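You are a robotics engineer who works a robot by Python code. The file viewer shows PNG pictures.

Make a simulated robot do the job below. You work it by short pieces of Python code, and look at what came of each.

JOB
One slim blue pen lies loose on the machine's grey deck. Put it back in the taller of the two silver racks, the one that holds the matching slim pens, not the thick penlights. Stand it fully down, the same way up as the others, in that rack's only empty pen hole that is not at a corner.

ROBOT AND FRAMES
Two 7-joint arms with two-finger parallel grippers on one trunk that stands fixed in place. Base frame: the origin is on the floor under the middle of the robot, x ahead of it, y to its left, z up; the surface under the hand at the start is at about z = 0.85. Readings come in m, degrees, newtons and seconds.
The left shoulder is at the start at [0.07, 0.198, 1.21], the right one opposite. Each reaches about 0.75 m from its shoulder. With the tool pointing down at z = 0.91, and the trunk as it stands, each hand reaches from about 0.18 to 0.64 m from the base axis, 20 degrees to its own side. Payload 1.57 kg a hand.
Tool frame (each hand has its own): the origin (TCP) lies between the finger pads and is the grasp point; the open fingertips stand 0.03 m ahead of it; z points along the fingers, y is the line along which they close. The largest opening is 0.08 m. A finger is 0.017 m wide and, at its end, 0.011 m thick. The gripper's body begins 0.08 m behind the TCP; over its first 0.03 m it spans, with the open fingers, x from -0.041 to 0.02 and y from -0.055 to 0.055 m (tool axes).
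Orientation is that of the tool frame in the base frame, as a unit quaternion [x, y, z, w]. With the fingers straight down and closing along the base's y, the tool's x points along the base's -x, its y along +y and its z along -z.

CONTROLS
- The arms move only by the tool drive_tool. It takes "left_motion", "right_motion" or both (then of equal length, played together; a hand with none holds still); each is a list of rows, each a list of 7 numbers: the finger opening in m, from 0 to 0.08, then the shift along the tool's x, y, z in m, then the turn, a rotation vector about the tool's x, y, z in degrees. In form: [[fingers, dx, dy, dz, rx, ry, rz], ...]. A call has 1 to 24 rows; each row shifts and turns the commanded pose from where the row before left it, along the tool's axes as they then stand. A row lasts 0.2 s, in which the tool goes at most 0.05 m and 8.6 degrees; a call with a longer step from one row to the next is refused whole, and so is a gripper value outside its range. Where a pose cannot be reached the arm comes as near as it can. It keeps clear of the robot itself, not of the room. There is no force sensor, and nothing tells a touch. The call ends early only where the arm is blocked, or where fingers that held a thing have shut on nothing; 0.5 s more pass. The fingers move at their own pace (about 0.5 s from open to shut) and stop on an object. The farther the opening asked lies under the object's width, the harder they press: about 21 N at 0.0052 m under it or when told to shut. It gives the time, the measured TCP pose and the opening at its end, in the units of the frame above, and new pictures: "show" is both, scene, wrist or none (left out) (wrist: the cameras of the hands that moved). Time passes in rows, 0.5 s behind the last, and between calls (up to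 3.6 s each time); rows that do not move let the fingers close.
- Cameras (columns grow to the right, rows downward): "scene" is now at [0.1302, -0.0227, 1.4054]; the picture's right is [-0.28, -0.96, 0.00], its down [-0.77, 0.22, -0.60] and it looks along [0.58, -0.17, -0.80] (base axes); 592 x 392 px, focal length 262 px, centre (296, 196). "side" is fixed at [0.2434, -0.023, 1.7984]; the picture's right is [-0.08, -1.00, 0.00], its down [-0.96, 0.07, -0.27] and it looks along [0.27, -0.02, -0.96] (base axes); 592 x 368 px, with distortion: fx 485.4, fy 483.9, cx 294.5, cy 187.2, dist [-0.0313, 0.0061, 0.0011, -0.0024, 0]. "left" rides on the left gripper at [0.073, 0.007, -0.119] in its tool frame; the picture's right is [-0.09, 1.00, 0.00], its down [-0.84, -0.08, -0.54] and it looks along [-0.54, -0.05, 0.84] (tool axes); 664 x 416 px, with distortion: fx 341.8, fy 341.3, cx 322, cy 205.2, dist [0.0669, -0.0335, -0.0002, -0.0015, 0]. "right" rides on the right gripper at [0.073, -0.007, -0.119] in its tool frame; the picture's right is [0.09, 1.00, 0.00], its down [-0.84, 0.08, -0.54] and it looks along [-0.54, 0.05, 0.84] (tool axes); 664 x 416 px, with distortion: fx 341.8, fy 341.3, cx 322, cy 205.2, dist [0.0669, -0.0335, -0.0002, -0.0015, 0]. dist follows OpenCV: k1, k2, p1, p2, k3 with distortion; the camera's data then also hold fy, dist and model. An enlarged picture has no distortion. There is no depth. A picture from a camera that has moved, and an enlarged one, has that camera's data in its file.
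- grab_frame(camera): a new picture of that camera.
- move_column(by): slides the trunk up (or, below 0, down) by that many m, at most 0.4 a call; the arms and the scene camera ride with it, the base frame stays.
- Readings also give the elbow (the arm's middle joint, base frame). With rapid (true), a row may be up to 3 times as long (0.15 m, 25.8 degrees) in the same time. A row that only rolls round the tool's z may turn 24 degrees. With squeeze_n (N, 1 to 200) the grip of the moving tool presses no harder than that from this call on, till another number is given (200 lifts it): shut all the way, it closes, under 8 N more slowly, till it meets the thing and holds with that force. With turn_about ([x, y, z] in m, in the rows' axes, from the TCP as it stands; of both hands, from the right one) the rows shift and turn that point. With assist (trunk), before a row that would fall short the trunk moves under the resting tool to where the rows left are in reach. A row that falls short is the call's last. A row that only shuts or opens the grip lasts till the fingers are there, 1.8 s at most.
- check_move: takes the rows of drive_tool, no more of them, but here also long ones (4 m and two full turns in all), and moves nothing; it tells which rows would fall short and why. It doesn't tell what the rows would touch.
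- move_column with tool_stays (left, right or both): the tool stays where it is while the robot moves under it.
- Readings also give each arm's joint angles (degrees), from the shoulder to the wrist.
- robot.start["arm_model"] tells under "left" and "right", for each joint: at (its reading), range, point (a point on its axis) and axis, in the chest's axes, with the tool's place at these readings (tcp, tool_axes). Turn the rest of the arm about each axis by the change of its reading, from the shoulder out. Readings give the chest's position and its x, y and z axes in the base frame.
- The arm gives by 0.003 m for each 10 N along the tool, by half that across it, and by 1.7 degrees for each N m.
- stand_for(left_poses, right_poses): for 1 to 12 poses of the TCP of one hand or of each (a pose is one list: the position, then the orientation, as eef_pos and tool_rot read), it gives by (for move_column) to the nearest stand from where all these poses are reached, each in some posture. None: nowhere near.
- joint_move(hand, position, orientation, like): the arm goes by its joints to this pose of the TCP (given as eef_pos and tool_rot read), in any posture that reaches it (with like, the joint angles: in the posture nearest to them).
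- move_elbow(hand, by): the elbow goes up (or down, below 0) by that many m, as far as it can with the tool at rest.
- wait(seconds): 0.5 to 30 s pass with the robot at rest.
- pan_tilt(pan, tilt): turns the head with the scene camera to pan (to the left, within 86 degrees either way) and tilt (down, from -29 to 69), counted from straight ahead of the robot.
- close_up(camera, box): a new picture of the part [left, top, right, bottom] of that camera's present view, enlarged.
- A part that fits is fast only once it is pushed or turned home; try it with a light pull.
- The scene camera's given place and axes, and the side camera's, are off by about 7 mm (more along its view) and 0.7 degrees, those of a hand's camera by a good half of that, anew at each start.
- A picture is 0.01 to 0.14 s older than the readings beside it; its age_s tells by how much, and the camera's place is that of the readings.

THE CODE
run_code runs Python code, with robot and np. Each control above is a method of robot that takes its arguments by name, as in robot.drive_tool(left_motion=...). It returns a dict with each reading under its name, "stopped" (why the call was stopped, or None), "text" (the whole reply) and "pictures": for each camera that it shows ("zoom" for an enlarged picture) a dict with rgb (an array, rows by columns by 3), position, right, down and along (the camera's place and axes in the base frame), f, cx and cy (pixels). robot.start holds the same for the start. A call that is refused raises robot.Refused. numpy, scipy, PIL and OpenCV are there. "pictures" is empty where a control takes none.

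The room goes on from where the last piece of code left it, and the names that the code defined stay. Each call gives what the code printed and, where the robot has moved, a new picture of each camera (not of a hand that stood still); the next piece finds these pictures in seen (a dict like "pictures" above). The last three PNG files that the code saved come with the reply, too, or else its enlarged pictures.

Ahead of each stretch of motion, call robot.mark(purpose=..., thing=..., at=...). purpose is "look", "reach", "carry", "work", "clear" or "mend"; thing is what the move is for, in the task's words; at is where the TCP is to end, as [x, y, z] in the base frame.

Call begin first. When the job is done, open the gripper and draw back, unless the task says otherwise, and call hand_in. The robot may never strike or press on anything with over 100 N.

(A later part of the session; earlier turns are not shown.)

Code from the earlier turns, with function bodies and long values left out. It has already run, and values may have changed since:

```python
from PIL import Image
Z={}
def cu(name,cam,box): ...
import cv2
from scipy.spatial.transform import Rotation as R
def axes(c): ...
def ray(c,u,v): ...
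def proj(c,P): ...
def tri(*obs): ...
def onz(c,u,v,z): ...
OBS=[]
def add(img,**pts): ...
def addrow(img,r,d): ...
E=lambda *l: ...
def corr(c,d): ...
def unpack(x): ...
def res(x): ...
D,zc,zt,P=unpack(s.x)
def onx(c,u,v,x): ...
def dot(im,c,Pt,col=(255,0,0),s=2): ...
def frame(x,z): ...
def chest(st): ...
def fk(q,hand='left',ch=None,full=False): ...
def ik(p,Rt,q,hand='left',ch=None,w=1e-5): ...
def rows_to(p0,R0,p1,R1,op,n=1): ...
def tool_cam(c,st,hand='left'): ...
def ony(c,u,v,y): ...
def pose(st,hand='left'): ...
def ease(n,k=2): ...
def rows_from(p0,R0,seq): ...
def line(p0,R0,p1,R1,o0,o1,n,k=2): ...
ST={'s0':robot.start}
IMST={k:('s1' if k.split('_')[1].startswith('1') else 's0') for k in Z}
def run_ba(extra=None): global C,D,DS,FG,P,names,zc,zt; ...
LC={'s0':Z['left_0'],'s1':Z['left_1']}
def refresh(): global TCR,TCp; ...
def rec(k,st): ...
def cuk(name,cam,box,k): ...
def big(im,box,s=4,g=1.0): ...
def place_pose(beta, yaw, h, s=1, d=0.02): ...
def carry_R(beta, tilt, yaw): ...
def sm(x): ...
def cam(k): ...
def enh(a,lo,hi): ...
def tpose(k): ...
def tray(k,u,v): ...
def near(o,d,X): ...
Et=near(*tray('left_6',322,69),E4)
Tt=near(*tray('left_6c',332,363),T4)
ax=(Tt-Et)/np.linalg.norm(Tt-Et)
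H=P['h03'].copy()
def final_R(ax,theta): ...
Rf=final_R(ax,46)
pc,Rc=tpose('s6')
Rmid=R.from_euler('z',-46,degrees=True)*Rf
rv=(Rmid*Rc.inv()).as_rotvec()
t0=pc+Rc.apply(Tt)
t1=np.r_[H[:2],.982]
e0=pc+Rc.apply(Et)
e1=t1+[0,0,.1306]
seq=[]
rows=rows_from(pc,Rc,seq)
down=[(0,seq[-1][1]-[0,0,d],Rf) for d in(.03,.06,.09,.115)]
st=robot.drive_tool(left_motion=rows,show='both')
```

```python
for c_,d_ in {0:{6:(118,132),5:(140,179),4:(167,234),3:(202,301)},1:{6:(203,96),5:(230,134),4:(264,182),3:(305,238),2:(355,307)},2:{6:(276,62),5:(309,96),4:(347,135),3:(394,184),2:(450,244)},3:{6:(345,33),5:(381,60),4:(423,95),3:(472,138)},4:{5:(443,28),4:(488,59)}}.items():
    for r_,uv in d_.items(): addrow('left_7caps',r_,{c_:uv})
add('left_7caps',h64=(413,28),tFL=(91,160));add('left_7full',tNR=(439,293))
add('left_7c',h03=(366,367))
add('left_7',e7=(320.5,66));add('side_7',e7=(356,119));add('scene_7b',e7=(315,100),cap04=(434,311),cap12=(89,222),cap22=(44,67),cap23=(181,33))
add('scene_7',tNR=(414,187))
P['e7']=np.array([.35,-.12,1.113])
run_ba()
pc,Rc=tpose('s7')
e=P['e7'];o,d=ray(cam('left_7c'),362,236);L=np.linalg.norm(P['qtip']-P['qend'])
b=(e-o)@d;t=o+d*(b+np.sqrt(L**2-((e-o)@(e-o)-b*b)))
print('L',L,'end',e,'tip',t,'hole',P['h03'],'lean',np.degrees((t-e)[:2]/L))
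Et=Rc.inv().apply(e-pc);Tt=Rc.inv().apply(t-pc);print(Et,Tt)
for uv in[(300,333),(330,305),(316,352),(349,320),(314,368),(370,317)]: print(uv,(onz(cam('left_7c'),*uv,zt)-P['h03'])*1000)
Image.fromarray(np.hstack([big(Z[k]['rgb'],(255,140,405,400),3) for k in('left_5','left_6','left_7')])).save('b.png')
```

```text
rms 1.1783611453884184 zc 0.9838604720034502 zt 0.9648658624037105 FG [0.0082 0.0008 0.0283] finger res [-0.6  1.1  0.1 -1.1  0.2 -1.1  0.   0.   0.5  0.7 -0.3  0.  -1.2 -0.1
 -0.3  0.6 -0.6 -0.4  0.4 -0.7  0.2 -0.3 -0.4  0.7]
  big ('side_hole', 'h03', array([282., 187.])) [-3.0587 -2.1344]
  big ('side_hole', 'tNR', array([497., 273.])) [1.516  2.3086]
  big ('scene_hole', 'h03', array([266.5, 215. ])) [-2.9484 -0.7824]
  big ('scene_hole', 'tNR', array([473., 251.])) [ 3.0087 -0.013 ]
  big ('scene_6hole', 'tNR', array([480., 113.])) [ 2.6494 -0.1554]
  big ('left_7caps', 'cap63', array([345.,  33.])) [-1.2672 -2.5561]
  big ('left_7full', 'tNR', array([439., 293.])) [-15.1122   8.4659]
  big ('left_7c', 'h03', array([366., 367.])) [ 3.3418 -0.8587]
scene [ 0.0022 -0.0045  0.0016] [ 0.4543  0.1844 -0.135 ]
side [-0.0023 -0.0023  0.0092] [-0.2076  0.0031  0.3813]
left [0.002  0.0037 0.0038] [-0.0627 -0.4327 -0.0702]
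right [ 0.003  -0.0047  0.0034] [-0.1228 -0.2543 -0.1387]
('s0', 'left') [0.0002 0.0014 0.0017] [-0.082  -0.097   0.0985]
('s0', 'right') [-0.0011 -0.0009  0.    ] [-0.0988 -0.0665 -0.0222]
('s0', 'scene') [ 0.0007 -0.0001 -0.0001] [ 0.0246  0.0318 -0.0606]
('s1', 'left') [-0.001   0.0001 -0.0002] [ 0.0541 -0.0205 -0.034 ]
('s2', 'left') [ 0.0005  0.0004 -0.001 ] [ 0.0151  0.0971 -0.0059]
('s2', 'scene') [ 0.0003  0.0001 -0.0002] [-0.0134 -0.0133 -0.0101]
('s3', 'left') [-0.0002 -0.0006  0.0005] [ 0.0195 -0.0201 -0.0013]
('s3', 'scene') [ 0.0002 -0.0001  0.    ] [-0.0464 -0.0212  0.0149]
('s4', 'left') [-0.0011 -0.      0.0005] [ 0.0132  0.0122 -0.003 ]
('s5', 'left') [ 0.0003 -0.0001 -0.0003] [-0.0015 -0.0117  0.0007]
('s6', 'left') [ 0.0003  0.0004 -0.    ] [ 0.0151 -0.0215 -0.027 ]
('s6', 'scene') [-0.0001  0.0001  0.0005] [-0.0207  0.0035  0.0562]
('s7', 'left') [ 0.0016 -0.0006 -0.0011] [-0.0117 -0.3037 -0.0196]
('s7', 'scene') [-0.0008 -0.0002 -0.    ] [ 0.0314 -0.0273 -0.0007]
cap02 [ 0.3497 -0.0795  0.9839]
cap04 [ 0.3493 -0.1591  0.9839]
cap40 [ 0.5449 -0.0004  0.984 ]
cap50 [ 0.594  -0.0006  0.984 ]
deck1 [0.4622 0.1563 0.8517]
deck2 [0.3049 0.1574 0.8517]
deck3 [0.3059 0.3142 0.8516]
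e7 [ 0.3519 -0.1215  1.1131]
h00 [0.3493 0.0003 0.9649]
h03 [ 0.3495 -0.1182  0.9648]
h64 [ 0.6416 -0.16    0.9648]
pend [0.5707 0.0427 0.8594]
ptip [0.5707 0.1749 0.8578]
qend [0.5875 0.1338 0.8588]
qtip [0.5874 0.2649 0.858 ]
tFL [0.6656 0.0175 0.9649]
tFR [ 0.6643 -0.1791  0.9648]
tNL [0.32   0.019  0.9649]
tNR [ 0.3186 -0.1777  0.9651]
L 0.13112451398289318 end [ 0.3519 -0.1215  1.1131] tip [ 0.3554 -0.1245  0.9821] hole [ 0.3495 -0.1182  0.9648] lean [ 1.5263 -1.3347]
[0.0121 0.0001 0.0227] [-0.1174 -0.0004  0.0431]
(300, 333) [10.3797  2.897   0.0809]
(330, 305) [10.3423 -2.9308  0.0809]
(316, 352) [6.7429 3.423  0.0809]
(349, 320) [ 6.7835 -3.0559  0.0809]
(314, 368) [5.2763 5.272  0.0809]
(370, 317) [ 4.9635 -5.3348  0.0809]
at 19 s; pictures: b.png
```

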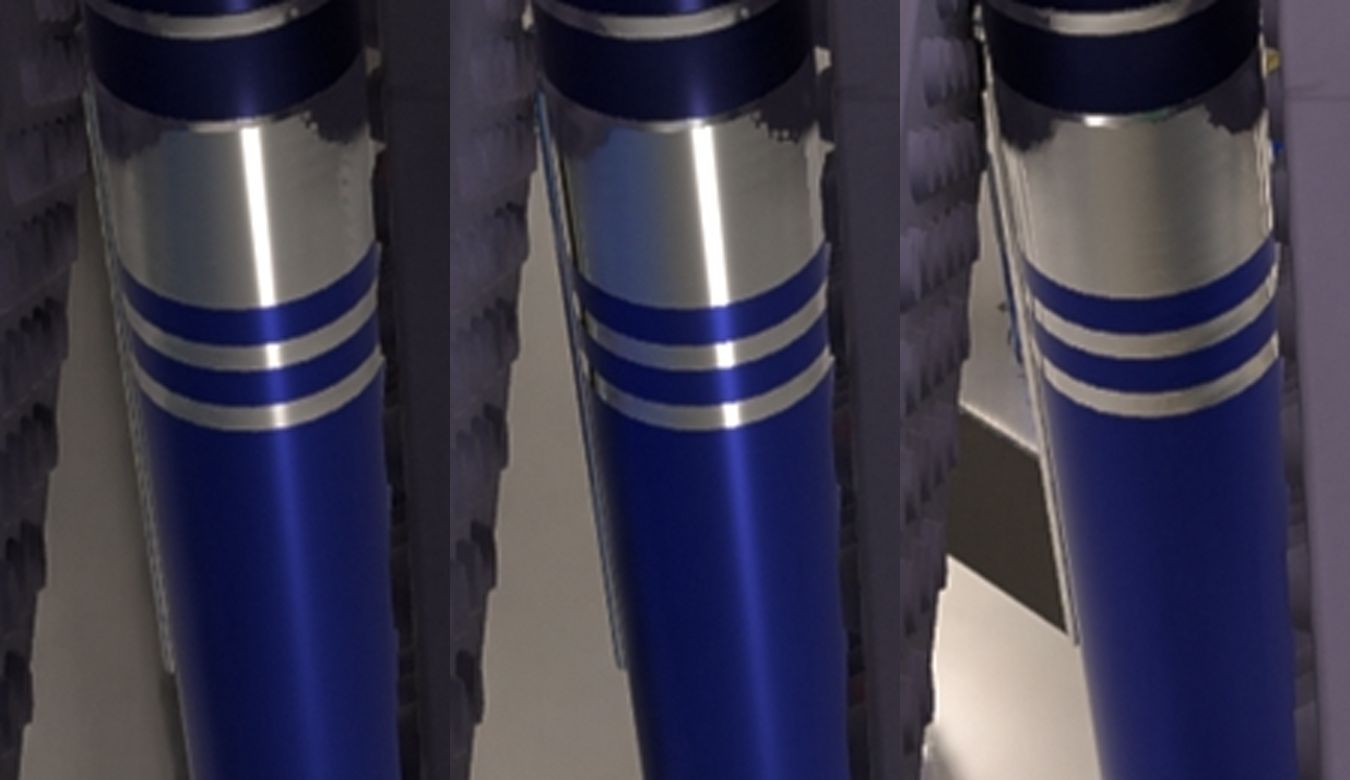

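```python
OBS[:]=[o for o in OBS if not(o[0]=='left_7full' and o[1]=='tNR')]
run_ba()
pc,Rc=tpose('s7')
e=P['e7'];o,d=ray(cam('left_7c'),362,236);L=np.linalg.norm(P['qtip']-P['qend'])
b=(e-o)@d;t=o+d*(b+np.sqrt(L**2-((e-o)@(e-o)-b*b)))
print('L',L,'end',e,'tip',t,'hole',P['h03'],'lean',np.degrees((t-e)[:2]/L))
Et=Rc.inv().apply(e-pc);Tt=Rc.inv().apply(t-pc);print(Et,Tt)
for uv in[(300,333),(330,305),(316,352),(349,320),(314,368),(370,317)]: print(uv,(onz(cam('left_7c'),*uv,zt)-P['h03'])*1000)
def circ(cn,n,r):
    n=n/np.linalg.norm(n);u=np.cross(n,[0,1,0]);u/=np.linalg.norm(u);v=np.cross(n,u)
    return np.array([cn+r*(np.cos(a)*u+np.sin(a)*v) for a in np.linspace(0,2*np.pi,40)])
def overlay(k,e,t,box,s=3):
    im=big(Z[k]['rgb'],box,s).copy();a=(t-e)/np.linalg.norm(t-e)
    for cn,n,r,col in[(e+a*.001,a,.0075,(255,0,0)),(e+a*.1025,a,.0062,(0,255,0)),(t,a,.0005,(255,255,0)),(P['h03'],np.array([0,0,1.]),.0074,(0,255,255))]:
        for uv in (proj(cam(k),circ(cn,n,r))+.5-box[:2])*s-.5: cv2.circle(im,(int(round(uv[0])),int(round(uv[1]))),1,col,-1)
    return im
Image.fromarray(np.hstack([overlay('side_7',e,t,np.array((230,60,430,260)),4),overlay('left_7c',e,t,np.array((270,15,470,415)),2)])).save('b.png')
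```

```text
rms 0.5942768639884093 zc 0.9827944980298571 zt 0.9629377580188416 FG [0.0082 0.0009 0.0291] finger res [-0.6  0.5  0.1 -1.1  0.2 -0.5  0.1 -0.2  0.5  0.9 -0.2  0.3 -1.  -0.1
 -0.1  0.6 -0.6 -0.1  0.4 -0.3  0.1 -0.6 -0.4  0.8]
  big ('left_caps', 'h64', array([ 28., 376.])) [ 0.3857 -2.2516]
  big ('left_7caps', 'cap63', array([345.,  33.])) [-1.7082 -2.4864]
scene [ 0.0036 -0.0047  0.004 ] [ 0.4207  0.0503 -0.1506]
side [-0.0007  0.      0.0114] [-0.0381 -0.0824  0.2649]
left [0.0018 0.003  0.0043] [-0.1628 -0.3504 -0.1924]
right [ 0.0023 -0.0047  0.0044] [-0.0919 -0.2091 -0.1733]
('s0', 'left') [0.0002 0.0009 0.0013] [-0.0412 -0.077   0.0823]
('s0', 'right') [-0.0009 -0.0007 -0.0001] [-0.0874 -0.0596 -0.0049]
('s0', 'scene') [ 0.0001 -0.0001 -0.    ] [ 0.0106 -0.0053 -0.0379]
('s1', 'left') [-0.0007  0.0001 -0.0005] [ 0.0297 -0.0354 -0.0535]
('s2', 'left') [ 0.0008  0.0006 -0.0013] [ 0.007   0.084  -0.0232]
('s2', 'scene') [ 0.0003  0.0002 -0.0002] [-0.0032 -0.0188 -0.0049]
('s3', 'left') [-0.0002 -0.0006  0.0005] [ 0.0199 -0.0233 -0.0095]
('s3', 'scene') [ 0.0002 -0.      0.    ] [-0.0352 -0.0255  0.0193]
('s4', 'left') [-0.001  -0.0001  0.0005] [ 0.0179  0.0112 -0.0173]
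('s5', 'left') [ 0.0004 -0.     -0.0003] [-0.0012 -0.0126 -0.0007]
('s6', 'left') [ 0.0004  0.0003 -0.0002] [ 0.0053 -0.0291 -0.0252]
('s6', 'scene') [-0.0001 -0.      0.0004] [-0.0341  0.0144  0.0561]
('s7', 'left') [ 0.0008 -0.0002  0.0004] [-0.0934 -0.1176  0.0419]
('s7', 'scene') [-0.0003 -0.0004 -0.0001] [ 0.0445  0.0092 -0.026 ]
cap02 [ 0.3503 -0.0801  0.9829]
cap04 [ 0.3501 -0.1595  0.9828]
cap40 [ 0.5453 -0.0006  0.9829]
cap50 [ 0.5943 -0.0006  0.9829]
deck1 [0.4624 0.1559 0.8512]
deck2 [0.3054 0.1566 0.8511]
deck3 [0.3058 0.3133 0.8511]
e7 [ 0.3516 -0.1216  1.1146]
h00 [ 0.3502 -0.0003  0.9629]
h03 [ 0.35   -0.1195  0.963 ]
h64 [ 0.6427 -0.1602  0.963 ]
pend [0.571  0.0427 0.8588]
ptip [0.5707 0.1748 0.8573]
qend [0.5875 0.1336 0.8583]
qtip [0.5872 0.2645 0.8578]
tFL [0.6666 0.0177 0.963 ]
tFR [ 0.6656 -0.179   0.9629]
tNL [0.3209 0.0183 0.9629]
tNR [ 0.3201 -0.1778  0.9629]
L 0.13082147364557645 end [ 0.3516 -0.1216  1.1146] tip [ 0.3542 -0.1247  0.9838] hole [ 0.35   -0.1195  0.963 ] lean [ 1.1119 -1.3898]
[0.0122 0.0001 0.0234] [-0.1171 -0.0001  0.0434]
(300, 333) [10.3459  2.6126 -0.0168]
(330, 305) [10.3229 -3.3082 -0.0168]
(316, 352) [ 6.6637  3.1332 -0.0168]
(349, 320) [ 6.7211 -3.4495 -0.0168]
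(314, 368) [ 5.1746  5.0062 -0.0168]
(370, 317) [ 4.8842 -5.7725 -0.0168]
at 19 s; pictures: b.png
```

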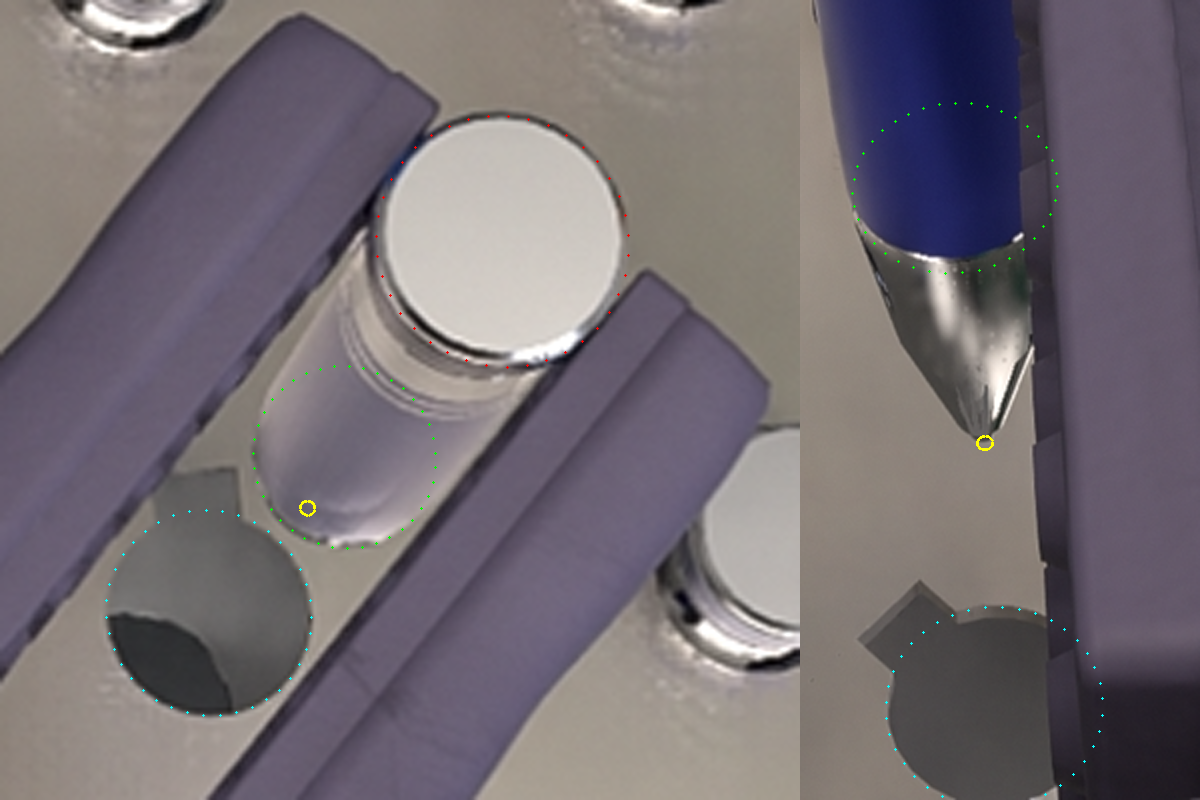

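```python
H=P['h03'].copy()
def upright(Rc,e,t):
    a=(t-e)/np.linalg.norm(t-e);return R.from_rotvec(np.cross(a,[0,0,-1]))*Rc
Rn=upright(Rc,e,t);rv=(Rn*Rc.inv()).as_rotvec()
seq=[]
for s,z in[(.4,.980),(.85,.974),(1,.967),(1,.960),(1,.954)]:
    Ri=R.from_rotvec(rv*s)*Rc
    seq.append((0,np.r_[t[:2]+(H[:2]-t[:2])*s,z]-Ri.apply(Tt),Ri))
rows=rows_from(pc,Rc,seq)
robot.mark(purpose='carry',thing='slim blue pen',at=[float(a) for a in seq[-1][1]])
st=robot.drive_tool(left_motion=rows,show='both');print(st['text']);rec('s8',st)
print('want',seq[-1][1],Rn.as_quat())
Z['left_8full']=LC['s8'];IMST['left_8full']='s8'
cuk('left_8','left',[260,120,380,250],'s8')
cuk('left_8caps','left',[10,130,250,350],'s8')
cuk('scene_8b','scene',[275,235,341,279],'s8')
cuk('left_8c','left',[275,250,385,330],'s8')
cuk('side_8','side',[300,220,400,283],'s8')
```

```text
t: 21.3
left_eef_pos: [0.332, -0.1012, 1.0767]
left_tool_rot: [0.703, -0.285, 0.604, 0.244]
left_opening: 0.0137
left_joint angles: [-38.1, 2.3, -44.7, 123.1, 5.6, -12.9, 149.7]
left_elbow: [-0.0698, 0.1905, 1.1501]
right_eef_pos: [0.4693, -0.2719, 1.2521]
right_tool_rot: [0.0, 1.0, 0.001, -0.001]
right_opening: 0.0801
right_joint angles: [-34.0, 133.1, 38.4, 102.0, 123.5, -79.7, 35.2]
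right_elbow: [0.19, -0.3676, 1.5003]
left joints allow a turn about the tool's z of: [360.0, -40.0]
trunk travel left (down, up): [-0.933, 0.007]
chest position: [0.0016, -0.002, 1.359]
chest axes: [[1.0, 0.0, -0.0014], [0.0, 1.0, 0.001], [0.0014, -0.001, 1.0]]
head pan, tilt: [-16.4, 52.8]
s0 [0.5085 0.1804 1.1127] [0.5091, 0.1824, 1.1134] [ 0.0006 -1.     -0.0006 -0.0001]
s1 [0.5713 0.0534 1.0125] [0.5707, 0.0531, 1.0135] [ 0.7068 -0.7074 -0.0024 -0.0015]
s2 [0.5693 0.0498 0.9042] [0.5704, 0.0506, 0.903] [ 0.7065 -0.7077  0.0009  0.0016]
s3 [0.588  0.1576 0.8867] [0.5871, 0.1583, 0.8863] [ 0.7068 -0.7074 -0.0006 -0.0016]
s4 [0.5874 0.1421 0.8827] [0.587, 0.143, 0.882] [ 0.7077 -0.7038 -0.0433 -0.0434]
s5 [0.5857 0.1419 0.8833] [0.5869, 0.1426, 0.882] [ 0.7073 -0.7042 -0.0448 -0.0429]
s6 [0.587  0.1406 1.0316] [0.5877, 0.1408, 1.0322] [ 0.707  -0.7044 -0.0463 -0.0426]
s7 [ 0.3331 -0.104   1.1052] [0.3333, -0.1037, 1.1069] [ 0.6959 -0.2797  0.6124  0.2502]
s8 [ 0.3324 -0.1023  1.0749] [0.332, -0.1012, 1.0767] [ 0.7031 -0.285   0.6041  0.244 ]
want [ 0.3321 -0.102   1.0763] [ 0.704  -0.2842  0.6032  0.2445]
left_8 {'position': array([ 0.2503, -0.0335,  1.1663]), 'right': array([-0.7026, -0.7056, -0.0925]), 'down': array([-0.4211,  0.517 , -0.7453]), 'along': array([ 0.5737, -0.4847, -0.6603]), 'f': 1092.8, 'cx': 338.2, 'cy': 271.6, 'age_s': 0.029} (415, 664, 3)
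left_8caps {'position': array([ 0.2503, -0.0335,  1.1663]), 'right': array([-0.7026, -0.7056, -0.0925]), 'down': array([-0.4211,  0.517 , -0.7453]), 'along': array([ 0.5737, -0.4847, -0.6603]), 'f': 650.8, 'cx': 639.3, 'cy': 142.4, 'age_s': 0.029} (415, 664, 3)
scene_8b {'position': array([ 0.1283, -0.0239,  1.5558]), 'right': array([-0.282 , -0.9594, -0.0006]), 'down': array([-0.765 ,  0.2252, -0.6034]), 'along': array([ 0.579 , -0.1697, -0.7974]), 'f': 2335.7, 'cx': 189.1, 'cy': -347.5, 'age_s': 0.052} (392, 592, 3)
left_8c {'position': array([ 0.2503, -0.0335,  1.1663]), 'right': array([-0.7026, -0.7056, -0.0925]), 'down': array([-0.4211,  0.517 , -0.7453]), 'along': array([ 0.5737, -0.4847, -0.6603]), 'f': 1789.4, 'cx': 289.8, 'cy': -234.3, 'age_s': 0.029} (415, 664, 3)
side_8 {'position': array([ 0.2434, -0.023 ,  1.7984]), 'right': array([-0.0767, -0.9971,  0.    ]), 'down': array([-0.9593,  0.0738, -0.2724]), 'along': array([ 0.2716, -0.0209, -0.9622]), 'f': 2852.9, 'cx': -31.5, 'cy': -193.3, 'age_s': 0.032} (373, 592, 3)
at 21 s; pictures: scene, left, side, 143_zoom.png, 144_zoom.png, 145_zoom.png
```

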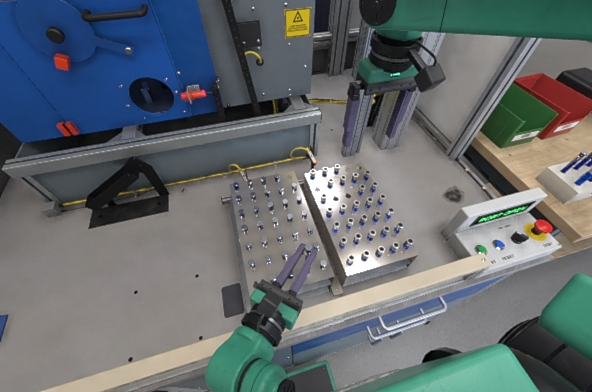

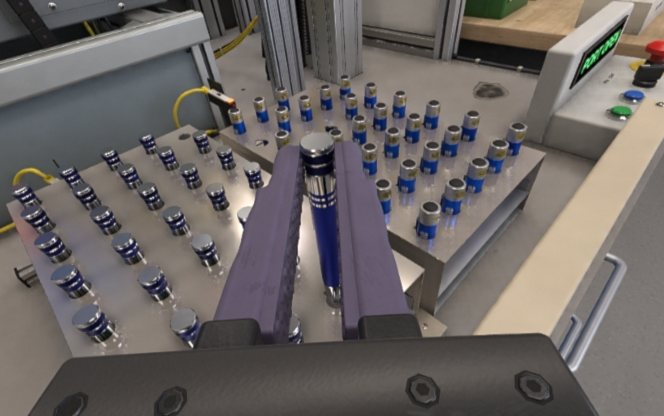

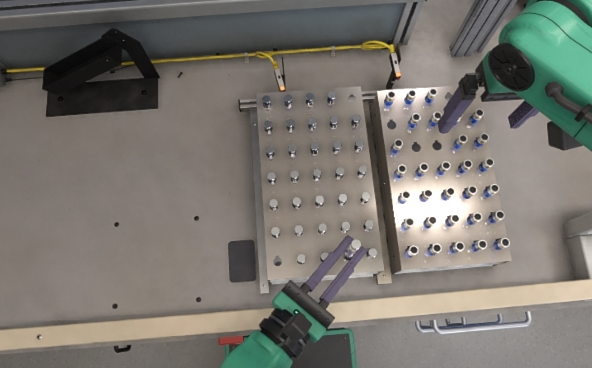

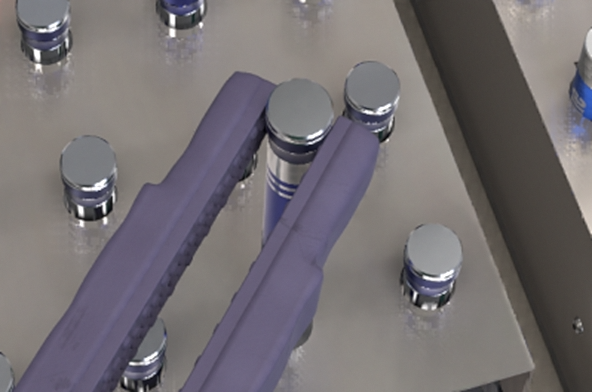

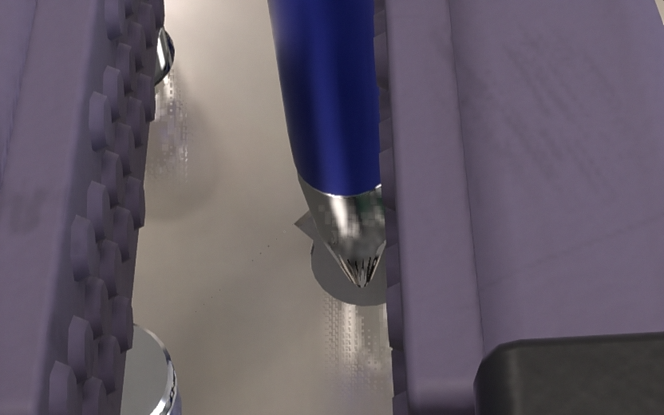

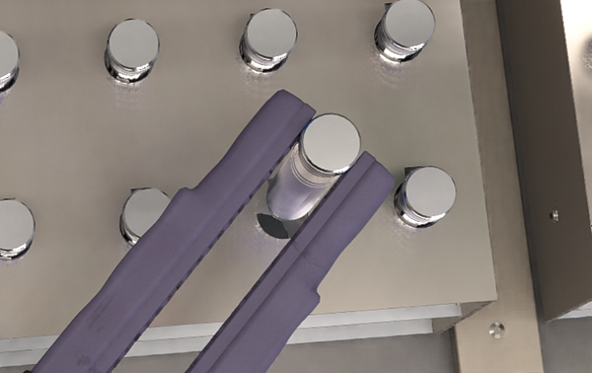

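```python
add('left_7c',hn1=(300,333));add('side_hole',hn1=(267,152));add('left_8c',hn1=(294,225))
add('left_8',e8=(320.5,66));add('side_8',e8=(331.5,142));add('scene_8b',e8=(300,109),cap04=(434,249),cap12=(89,160),cap14=(372,86),tNR=(533,372))
add('left_8full',cap20=(86,316),cap30=(62,273),cap21=(149,277),cap22=(203,243.5),cap31=(121,241),tNR=(424,267))
P['e8']=np.array([.35,-.12,1.085])
import io,contextlib
def quiet_ba():
    f=io.StringIO()
    with contextlib.redirect_stdout(f): run_ba()
    print('\n'.join(l for l in f.getvalue().split('\n') if l.startswith(('rms','  big','h03',"('s7","('s8","('s9"))))
quiet_ba()
pc,Rc=tpose('s8')
e=P['e8'];o,d=ray(cam('left_8c'),362,288)
b=(e-o)@d;t=o+d*(b+np.sqrt(L**2-((e-o)@(e-o)-b*b)))
print('end',e,'tip',t,'hole',P['h03'],'lean',np.degrees((t-e)[:2]/L))
Et=Rc.inv().apply(e-pc);Tt=Rc.inv().apply(t-pc);print(Et,Tt)
Image.fromarray(np.hstack([overlay('side_8',e,t,np.array((230,90,380,250)),5),overlay('left_8c',e,t,np.array((270,160,430,320)),5)])).save('b.png')
Image.fromarray(overlay('left_8',e,t,np.array((230,20,430,400)),2)).save('c.png')
```

```text
rms 0.6397517075513953 zc 0.9823144420778568 zt 0.9625291781028299 FG [0.0082 0.0009 0.0296] finger res [-0.7  0.5  0.1 -1.1  0.2 -0.5  0.1 -0.2  0.5  0.9 -0.2  0.2 -1.1 -0.
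  big ('left_caps', 'h64', array([ 28., 376.])) [ 0.2615 -2.1517]
  big ('left_7caps', 'cap63', array([345.,  33.])) [-1.7975 -2.4459]
  big ('scene_8b', 'tNR', array([533., 372.])) [ 0.2807 -2.0187]
  big ('left_8full', 'tNR', array([424., 267.])) [1.1483 2.991 ]
('s7', 'left') [ 0.0003 -0.0002 -0.0001] [-0.0711 -0.1223  0.0979]
('s7', 'scene') [-0.0002 -0.0003 -0.0002] [ 0.0355  0.0077 -0.0331]
('s8', 'left') [0.0007 0.0001 0.0007] [-0.0008 -0.0367 -0.1443]
('s8', 'scene') [ 0.     -0.0003 -0.0002] [-0.0139  0.0327  0.0775]
h03 [ 0.3499 -0.1197  0.9625]
end [ 0.351  -0.1198  1.0841] tip [ 0.3516 -0.1199  0.9533] hole [ 0.3499 -0.1197  0.9625] lean [ 0.2378 -0.035 ]
[0.0123 0.0001 0.0236] [-0.117  -0.      0.0438]
at 21 s; pictures: b.png, c.png
```

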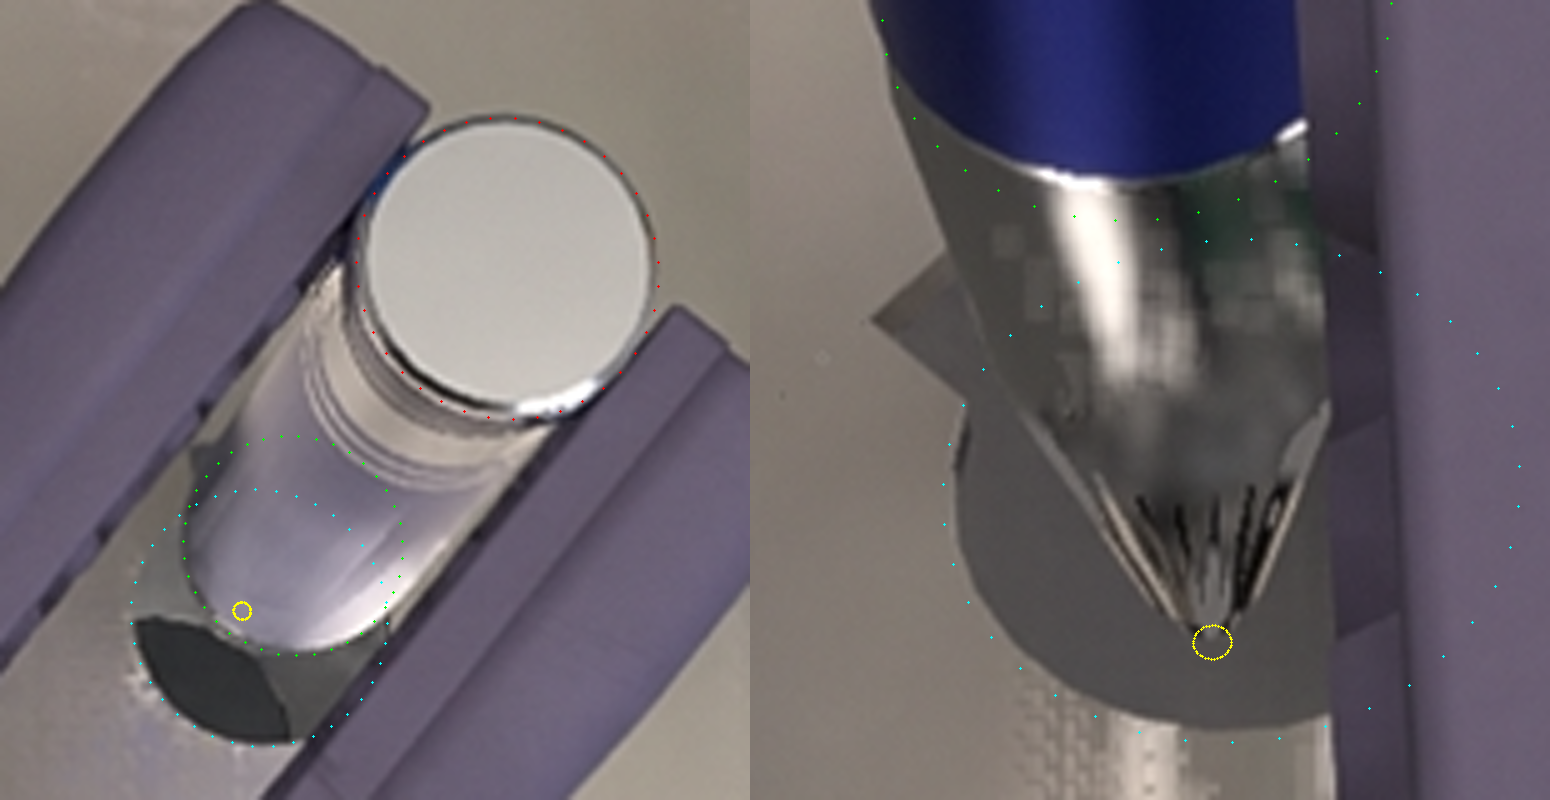

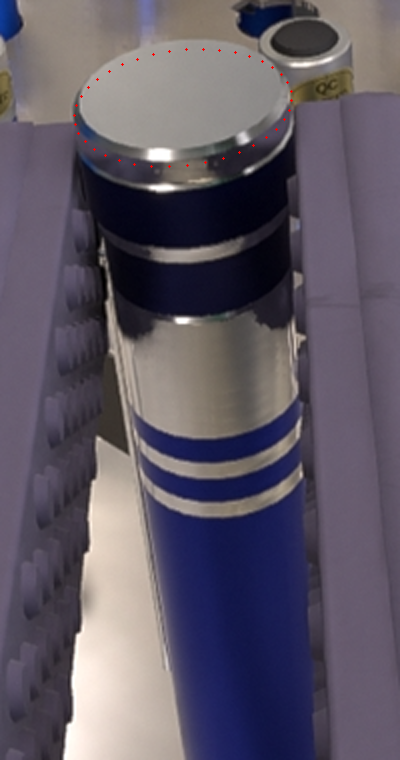

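```python
H=P['h03'].copy()
Rn=upright(Rc,e,t);rv=(Rn*Rc.inv()).as_rotvec()
seq=[]
for s,dz in[(.5,.004),(1,.011),(1,.020),(1,.030),(1,.040),(1,.049),(1,.055)]:
    Ri=R.from_rotvec(rv*s)*Rc
    seq.append((0,np.r_[t[:2]+(H[:2]+[.0002,0]-t[:2])*s,t[2]-dz]-Ri.apply(Tt),Ri))
rows=rows_from(pc,Rc,seq)
robot.mark(purpose='carry',thing='slim blue pen',at=[float(a) for a in seq[-1][1]])
st=robot.drive_tool(left_motion=rows,show='both');print(st['text'])
with contextlib.redirect_stdout(io.StringIO()):
    rec('s9',st)
    Z['left_9full']=LC['s9'];IMST['left_9full']='s9'
    cuk('scene_9b','scene',[275,248,341,292],'s9')
    cuk('left_9','left',[260,120,380,250],'s9')
    cuk('side_9','side',[300,220,400,283],'s9')
print('want',seq[-1][1],Rn.as_quat(),ST['s9']['left_eef_pos'])
```

```text
t: 23.2
left_eef_pos: [0.3326, -0.0994, 1.0217]
left_tool_rot: [0.706, -0.285, 0.599, 0.245]
left_opening: 0.0137
left_joint angles: [-33.4, 5.1, -43.5, 112.3, 12.2, -3.9, 148.7]
left_elbow: [-0.0516, 0.2004, 1.1376]
right_eef_pos: [0.4695, -0.272, 1.252]
right_tool_rot: [0.0, 1.0, 0.001, -0.001]
right_opening: 0.0801
right_joint angles: [-34.0, 133.1, 38.4, 102.0, 123.5, -79.7, 35.2]
right_elbow: [0.19, -0.3676, 1.5003]
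left joints allow a turn about the tool's z of: [190.0, -70.0]
trunk travel left (down, up): [-0.933, 0.007]
chest position: [0.0017, -0.0022, 1.359]
chest axes: [[1.0, 0.0, -0.0015], [0.0, 1.0, 0.0011], [0.0015, -0.0011, 1.0]]
head pan, tilt: [-16.4, 52.8]
want [ 0.3321 -0.1021  1.0206] [ 0.7038 -0.2857  0.6025  0.2451] [ 0.3308 -0.102   1.0205]
at 23 s; pictures: scene, left, side, 148_zoom.png, 149_zoom.png, 150_zoom.png
```

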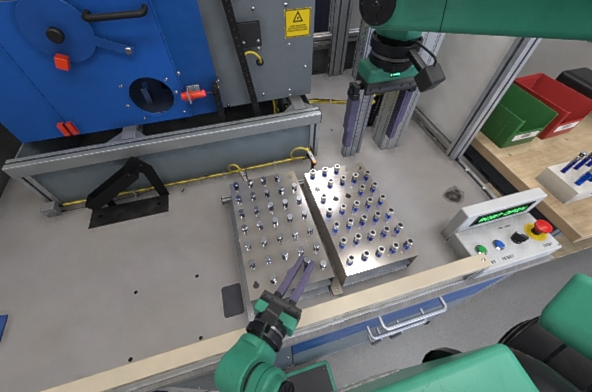

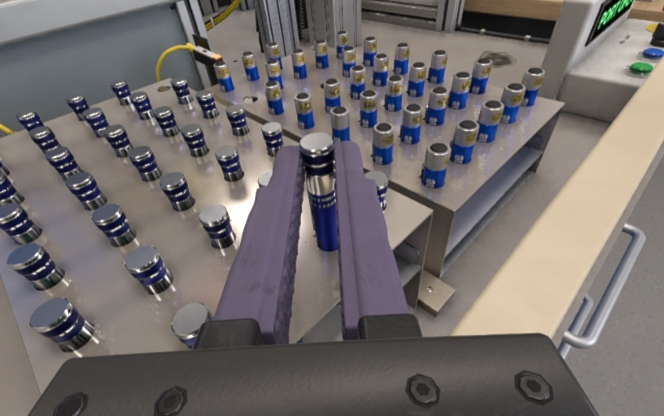

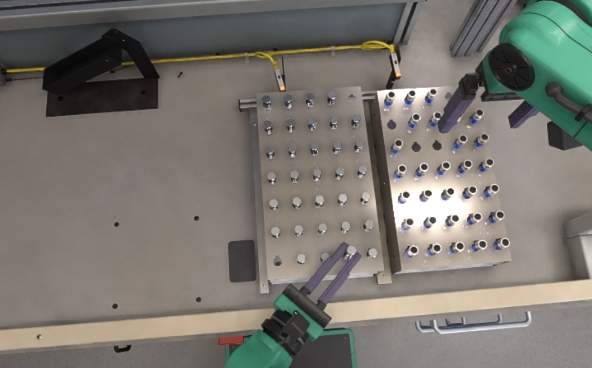

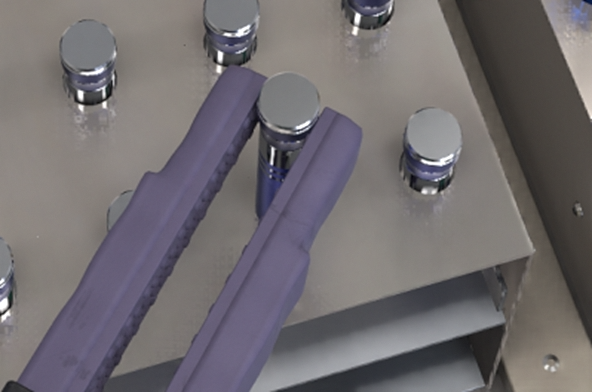

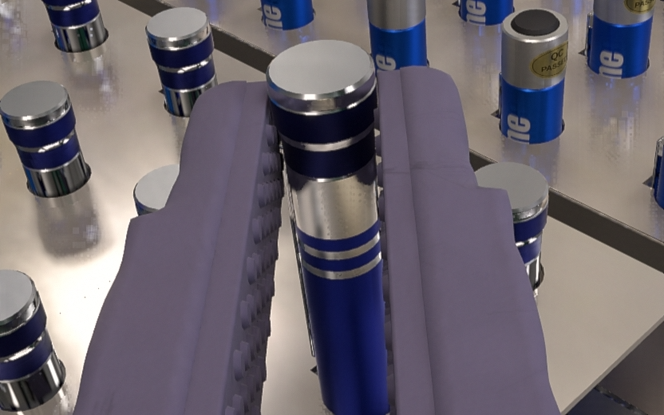

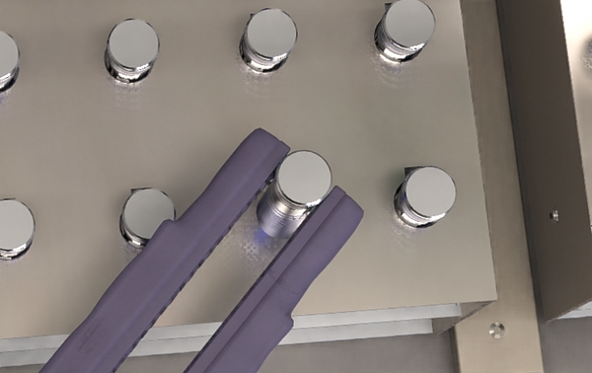

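```python
with contextlib.redirect_stdout(io.StringIO()): cuk('left_9c','left',[272,195,382,264],'s9')
add('left_9',e9=(320.5,66),cap23=(35,99),cap24=(177,24),hn1=(310,369));add('side_9',e9=(305,177));add('scene_9b',e9=(289,100),cap04=(434,133),cap12=(89,44))
add('left_9full',cap10=(50,314),cap11=(141,259),cap12=(213,215),cap20=(24,255),cap21=(106,214),cap22=(172,179))
P['e9']=np.array([.35,-.12,1.03])
quiet_ba();print(P['e9'],P['hn1'],P['cap02'],P['cap13'],zc,zt)
pc,Rc=tpose('s9');print(pc,Rc.inv().apply(P['e9']-pc),'tip',pc+Rc.apply(Tt))
Image.fromarray(big(Z['left_9c']['rgb'],(190,130,440,370),4)).save('b.png')
for z in(.94,.95,.955,.96): print(z,onz(cam('left_9full'),560,195,z)[0].round(4),onz(cam('left_9full'),600,245,z)[0].round(4),onz(cam('side_2rail'),296,155,z)[0].round(4),onz(cam('left_6rail'),560,266,z)[0].round(4),onz(cam('side_2rail'),296,214,z)[0].round(4),onz(cam('left_6rail'),580,316,z)[0].round(4))
print('cap02 in tool',Rc.inv().apply(P['cap02']-pc))
for nm,X in dict(motor=[-.041,0,-.08],motor2=[-.041,0,-.12],ring=[-.04,0,-.14],wrist=[-.05,0,-.21]).items(): print(nm,pc+Rc.apply(X))
```

```text
rms 0.6396702831823626 zc 0.9822799457103929 zt 0.9623349180937183 FG [0.0082 0.0008 0.0296] finger res [-0.7  0.6  0.  -1.1  0.2 -0.6  0.1 -0.2  0.5  0.8 -0.3  0.2 -1.2 -0.
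  big ('left_caps', 'h64', array([ 28., 376.])) [ 0.3627 -2.1788]
  big ('left_7caps', 'cap63', array([345.,  33.])) [-1.8284 -2.5207]
  big ('left_8full', 'tNR', array([424., 267.])) [1.2373 2.9229]
('s7', 'left') [-0.0002 -0.0005 -0.    ] [-0.0831 -0.1448  0.0554]
('s7', 'scene') [-0.0002 -0.0002 -0.0002] [ 0.0237 -0.0034 -0.0576]
('s8', 'left') [ 0.0002 -0.0001  0.0007] [ 0.0093 -0.0371 -0.1599]
('s8', 'scene') [ 0.0001 -0.0002 -0.0002] [-0.0226  0.0289  0.0816]
('s9', 'left') [ 0.0016  0.0004 -0.0006] [0.0277 0.0573 0.0653]
('s9', 'scene') [-0.0002 -0.0001  0.0001] [ 0.0186  0.0292 -0.0065]
h03 [ 0.3499 -0.1198  0.9623]
[ 0.3505 -0.1193  1.0281] [ 0.3601 -0.117   0.9623] [ 0.3502 -0.0805  0.9824] [ 0.3989 -0.1202  0.9823] 0.9822799457103929 0.9623349180937183
[ 0.3324 -0.1016  1.0199] [0.0122 0.0001 0.0237] tip [ 0.3495 -0.119   0.8974]
0.94 0.2761 0.2444 0.2758 0.2626 0.2433 0.2258
0.95 0.2746 0.2448 0.2755 0.2785 0.2433 0.2436
0.955 0.2739 0.245 0.2753 0.2865 0.2433 0.2525
0.96 0.2732 0.2453 0.2751 0.2945 0.2433 0.2614
cap02 in tool [-0.0372 -0.0277  0.0041]
motor [ 0.271  -0.0421  0.9922]
motor2 [ 0.2427 -0.0145  0.9986]
ring [ 0.2287 -0.0009  1.0028]
wrist [0.178  0.0484 1.0042]
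at 23 s; pictures: b.png
```

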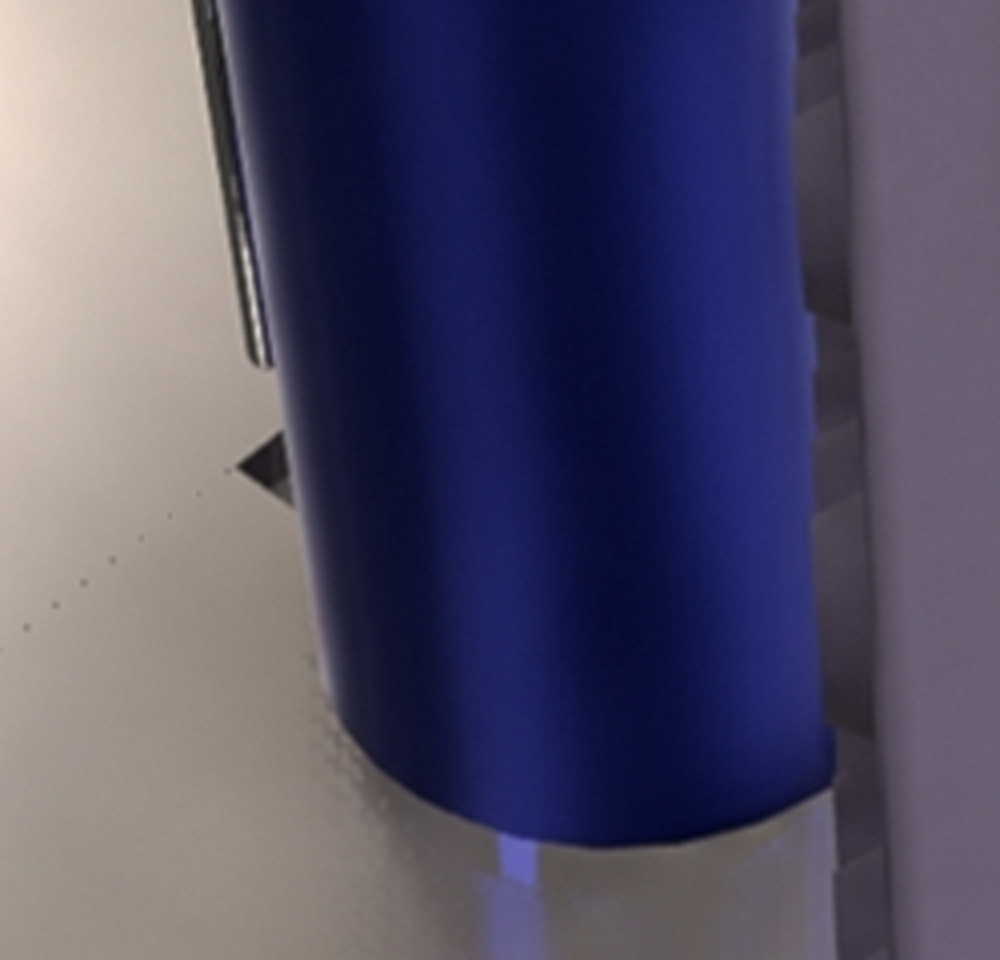

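```python
p1=pc+np.array([-.0002,-.0006,-.023])
rows=rows_from(pc,Rc,line(pc,Rc,p1,Rc,0,0,4,1))
print(robot.check_move(left_motion=rows)['text'])
robot.mark(purpose='carry',thing='slim blue pen',at=[float(a) for a in p1])
st=robot.drive_tool(left_motion=rows,show='both');print(st['text'])
with contextlib.redirect_stdout(io.StringIO()):
    rec('s10',st)
    Z['left_10full']=LC['s10'];IMST['left_10full']='s10'
    cuk('scene_10b','scene',[275,248,341,292],'s10')
    cuk('left_10','left',[260,120,380,250],'s10')
    cuk('side_10','side',[300,220,400,283],'s10')
print('want',p1,ST['s10']['left_eef_pos'])
```

```text
every row is in reach
t: 24.4
left_eef_pos: [0.3323, -0.1025, 0.9999]
left_tool_rot: [0.707, -0.285, 0.6, 0.244]
left_opening: 0.0137
left_joint angles: [-31.0, 5.7, -43.9, 107.2, 14.5, 0.1, 148.2]
left_elbow: [-0.043, 0.2026, 1.1373]
right_eef_pos: [0.4694, -0.2719, 1.2521]
right_tool_rot: [0.0, 1.0, 0.001, -0.001]
right_opening: 0.0801
right_joint angles: [-33.9, 133.1, 38.4, 102.1, 123.4, -79.7, 35.2]
right_elbow: [0.1918, -0.37, 1.5012]
left joints allow a turn about the tool's z of: [170.0, -80.0]
trunk travel left (down, up): [-0.933, 0.007]
chest position: [0.0018, -0.002, 1.359]
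chest axes: [[1.0, 0.0, -0.0015], [0.0, 1.0, 0.001], [0.0015, -0.001, 1.0]]
head pan, tilt: [-16.4, 52.8]
want [ 0.3322 -0.1022  0.9969] [ 0.3313 -0.103   0.9982]
at 24 s; pictures: scene, left, side, 155_zoom.png, 156_zoom.png, 157_zoom.png
```

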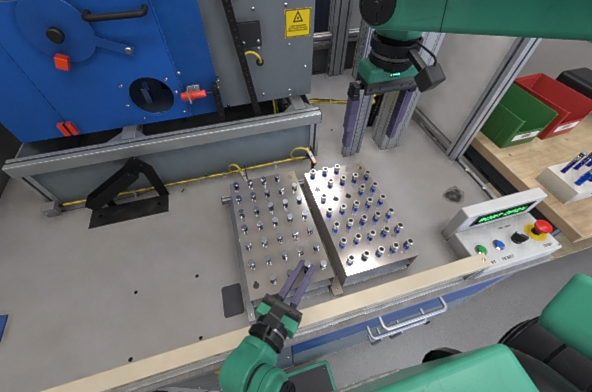

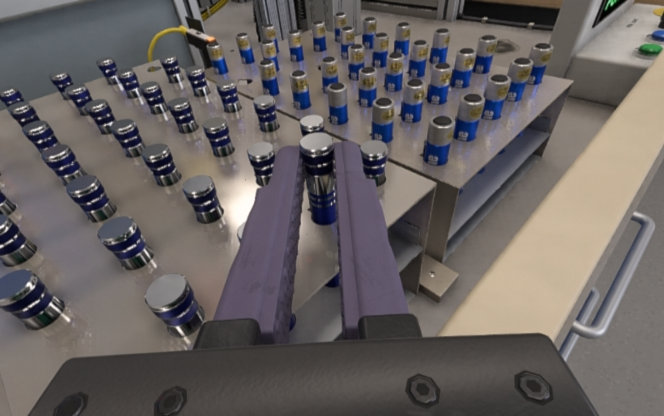

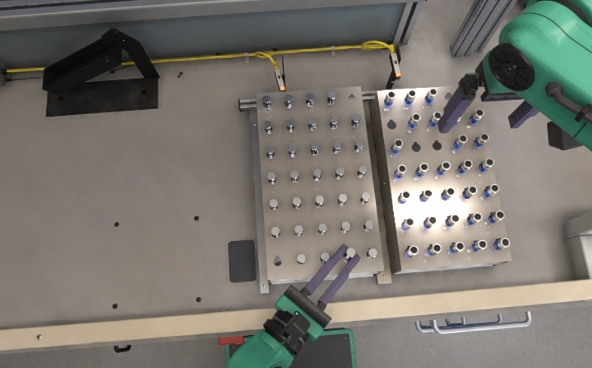

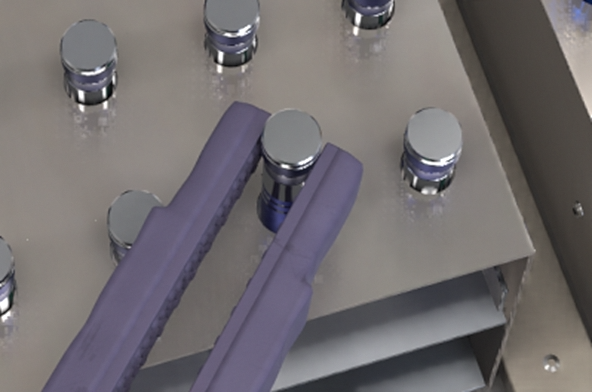

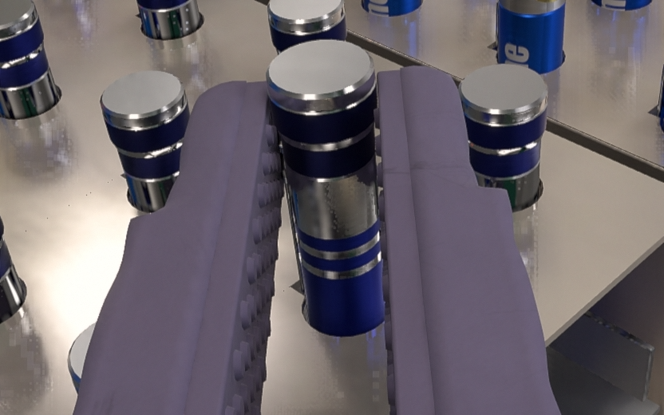

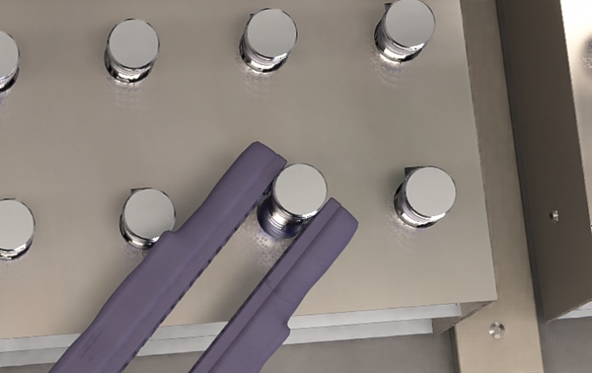

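```python
robot.mark(purpose='clear',thing='slim blue pen',at=[float(a) for a in p1])
st=robot.drive_tool(left_motion=[[.022,0,0,0,0,0,0]],show='both');print(st['text'])
with contextlib.redirect_stdout(io.StringIO()):
    rec('s11',st)
    Z['left_11full']=LC['s11'];IMST['left_11full']='s11'
    cuk('scene_11b','scene',[275,248,341,292],'s11')
    cuk('left_11','left',[260,120,380,250],'s11')
    cuk('side_11','side',[300,220,400,283],'s11')
```

```text
t: 25.2
left_eef_pos: [0.332, -0.1029, 0.9997]
left_tool_rot: [0.703, -0.285, 0.604, 0.244]
left_opening: 0.0215
left_joint angles: [-30.8, 5.8, -44.1, 106.8, 14.6, 0.7, 148.0]
left_elbow: [-0.0439, 0.2027, 1.1318]
right_eef_pos: [0.4694, -0.2719, 1.252]
right_tool_rot: [0.0, 1.0, 0.001, -0.001]
right_opening: 0.0801
right_joint angles: [-34.0, 133.1, 38.4, 102.0, 123.5, -79.7, 35.2]
right_elbow: [0.1918, -0.37, 1.5012]
left joints allow a turn about the tool's z of: [170.0, -80.0]
trunk travel left (down, up): [-0.933, 0.007]
chest position: [0.0017, -0.002, 1.359]
chest axes: [[1.0, 0.0, -0.0015], [0.0, 1.0, 0.001], [0.0015, -0.001, 1.0]]
head pan, tilt: [-16.4, 52.8]
at 25 s; pictures: scene, left, side, 160_zoom.png, 161_zoom.png, 162_zoom.png
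```

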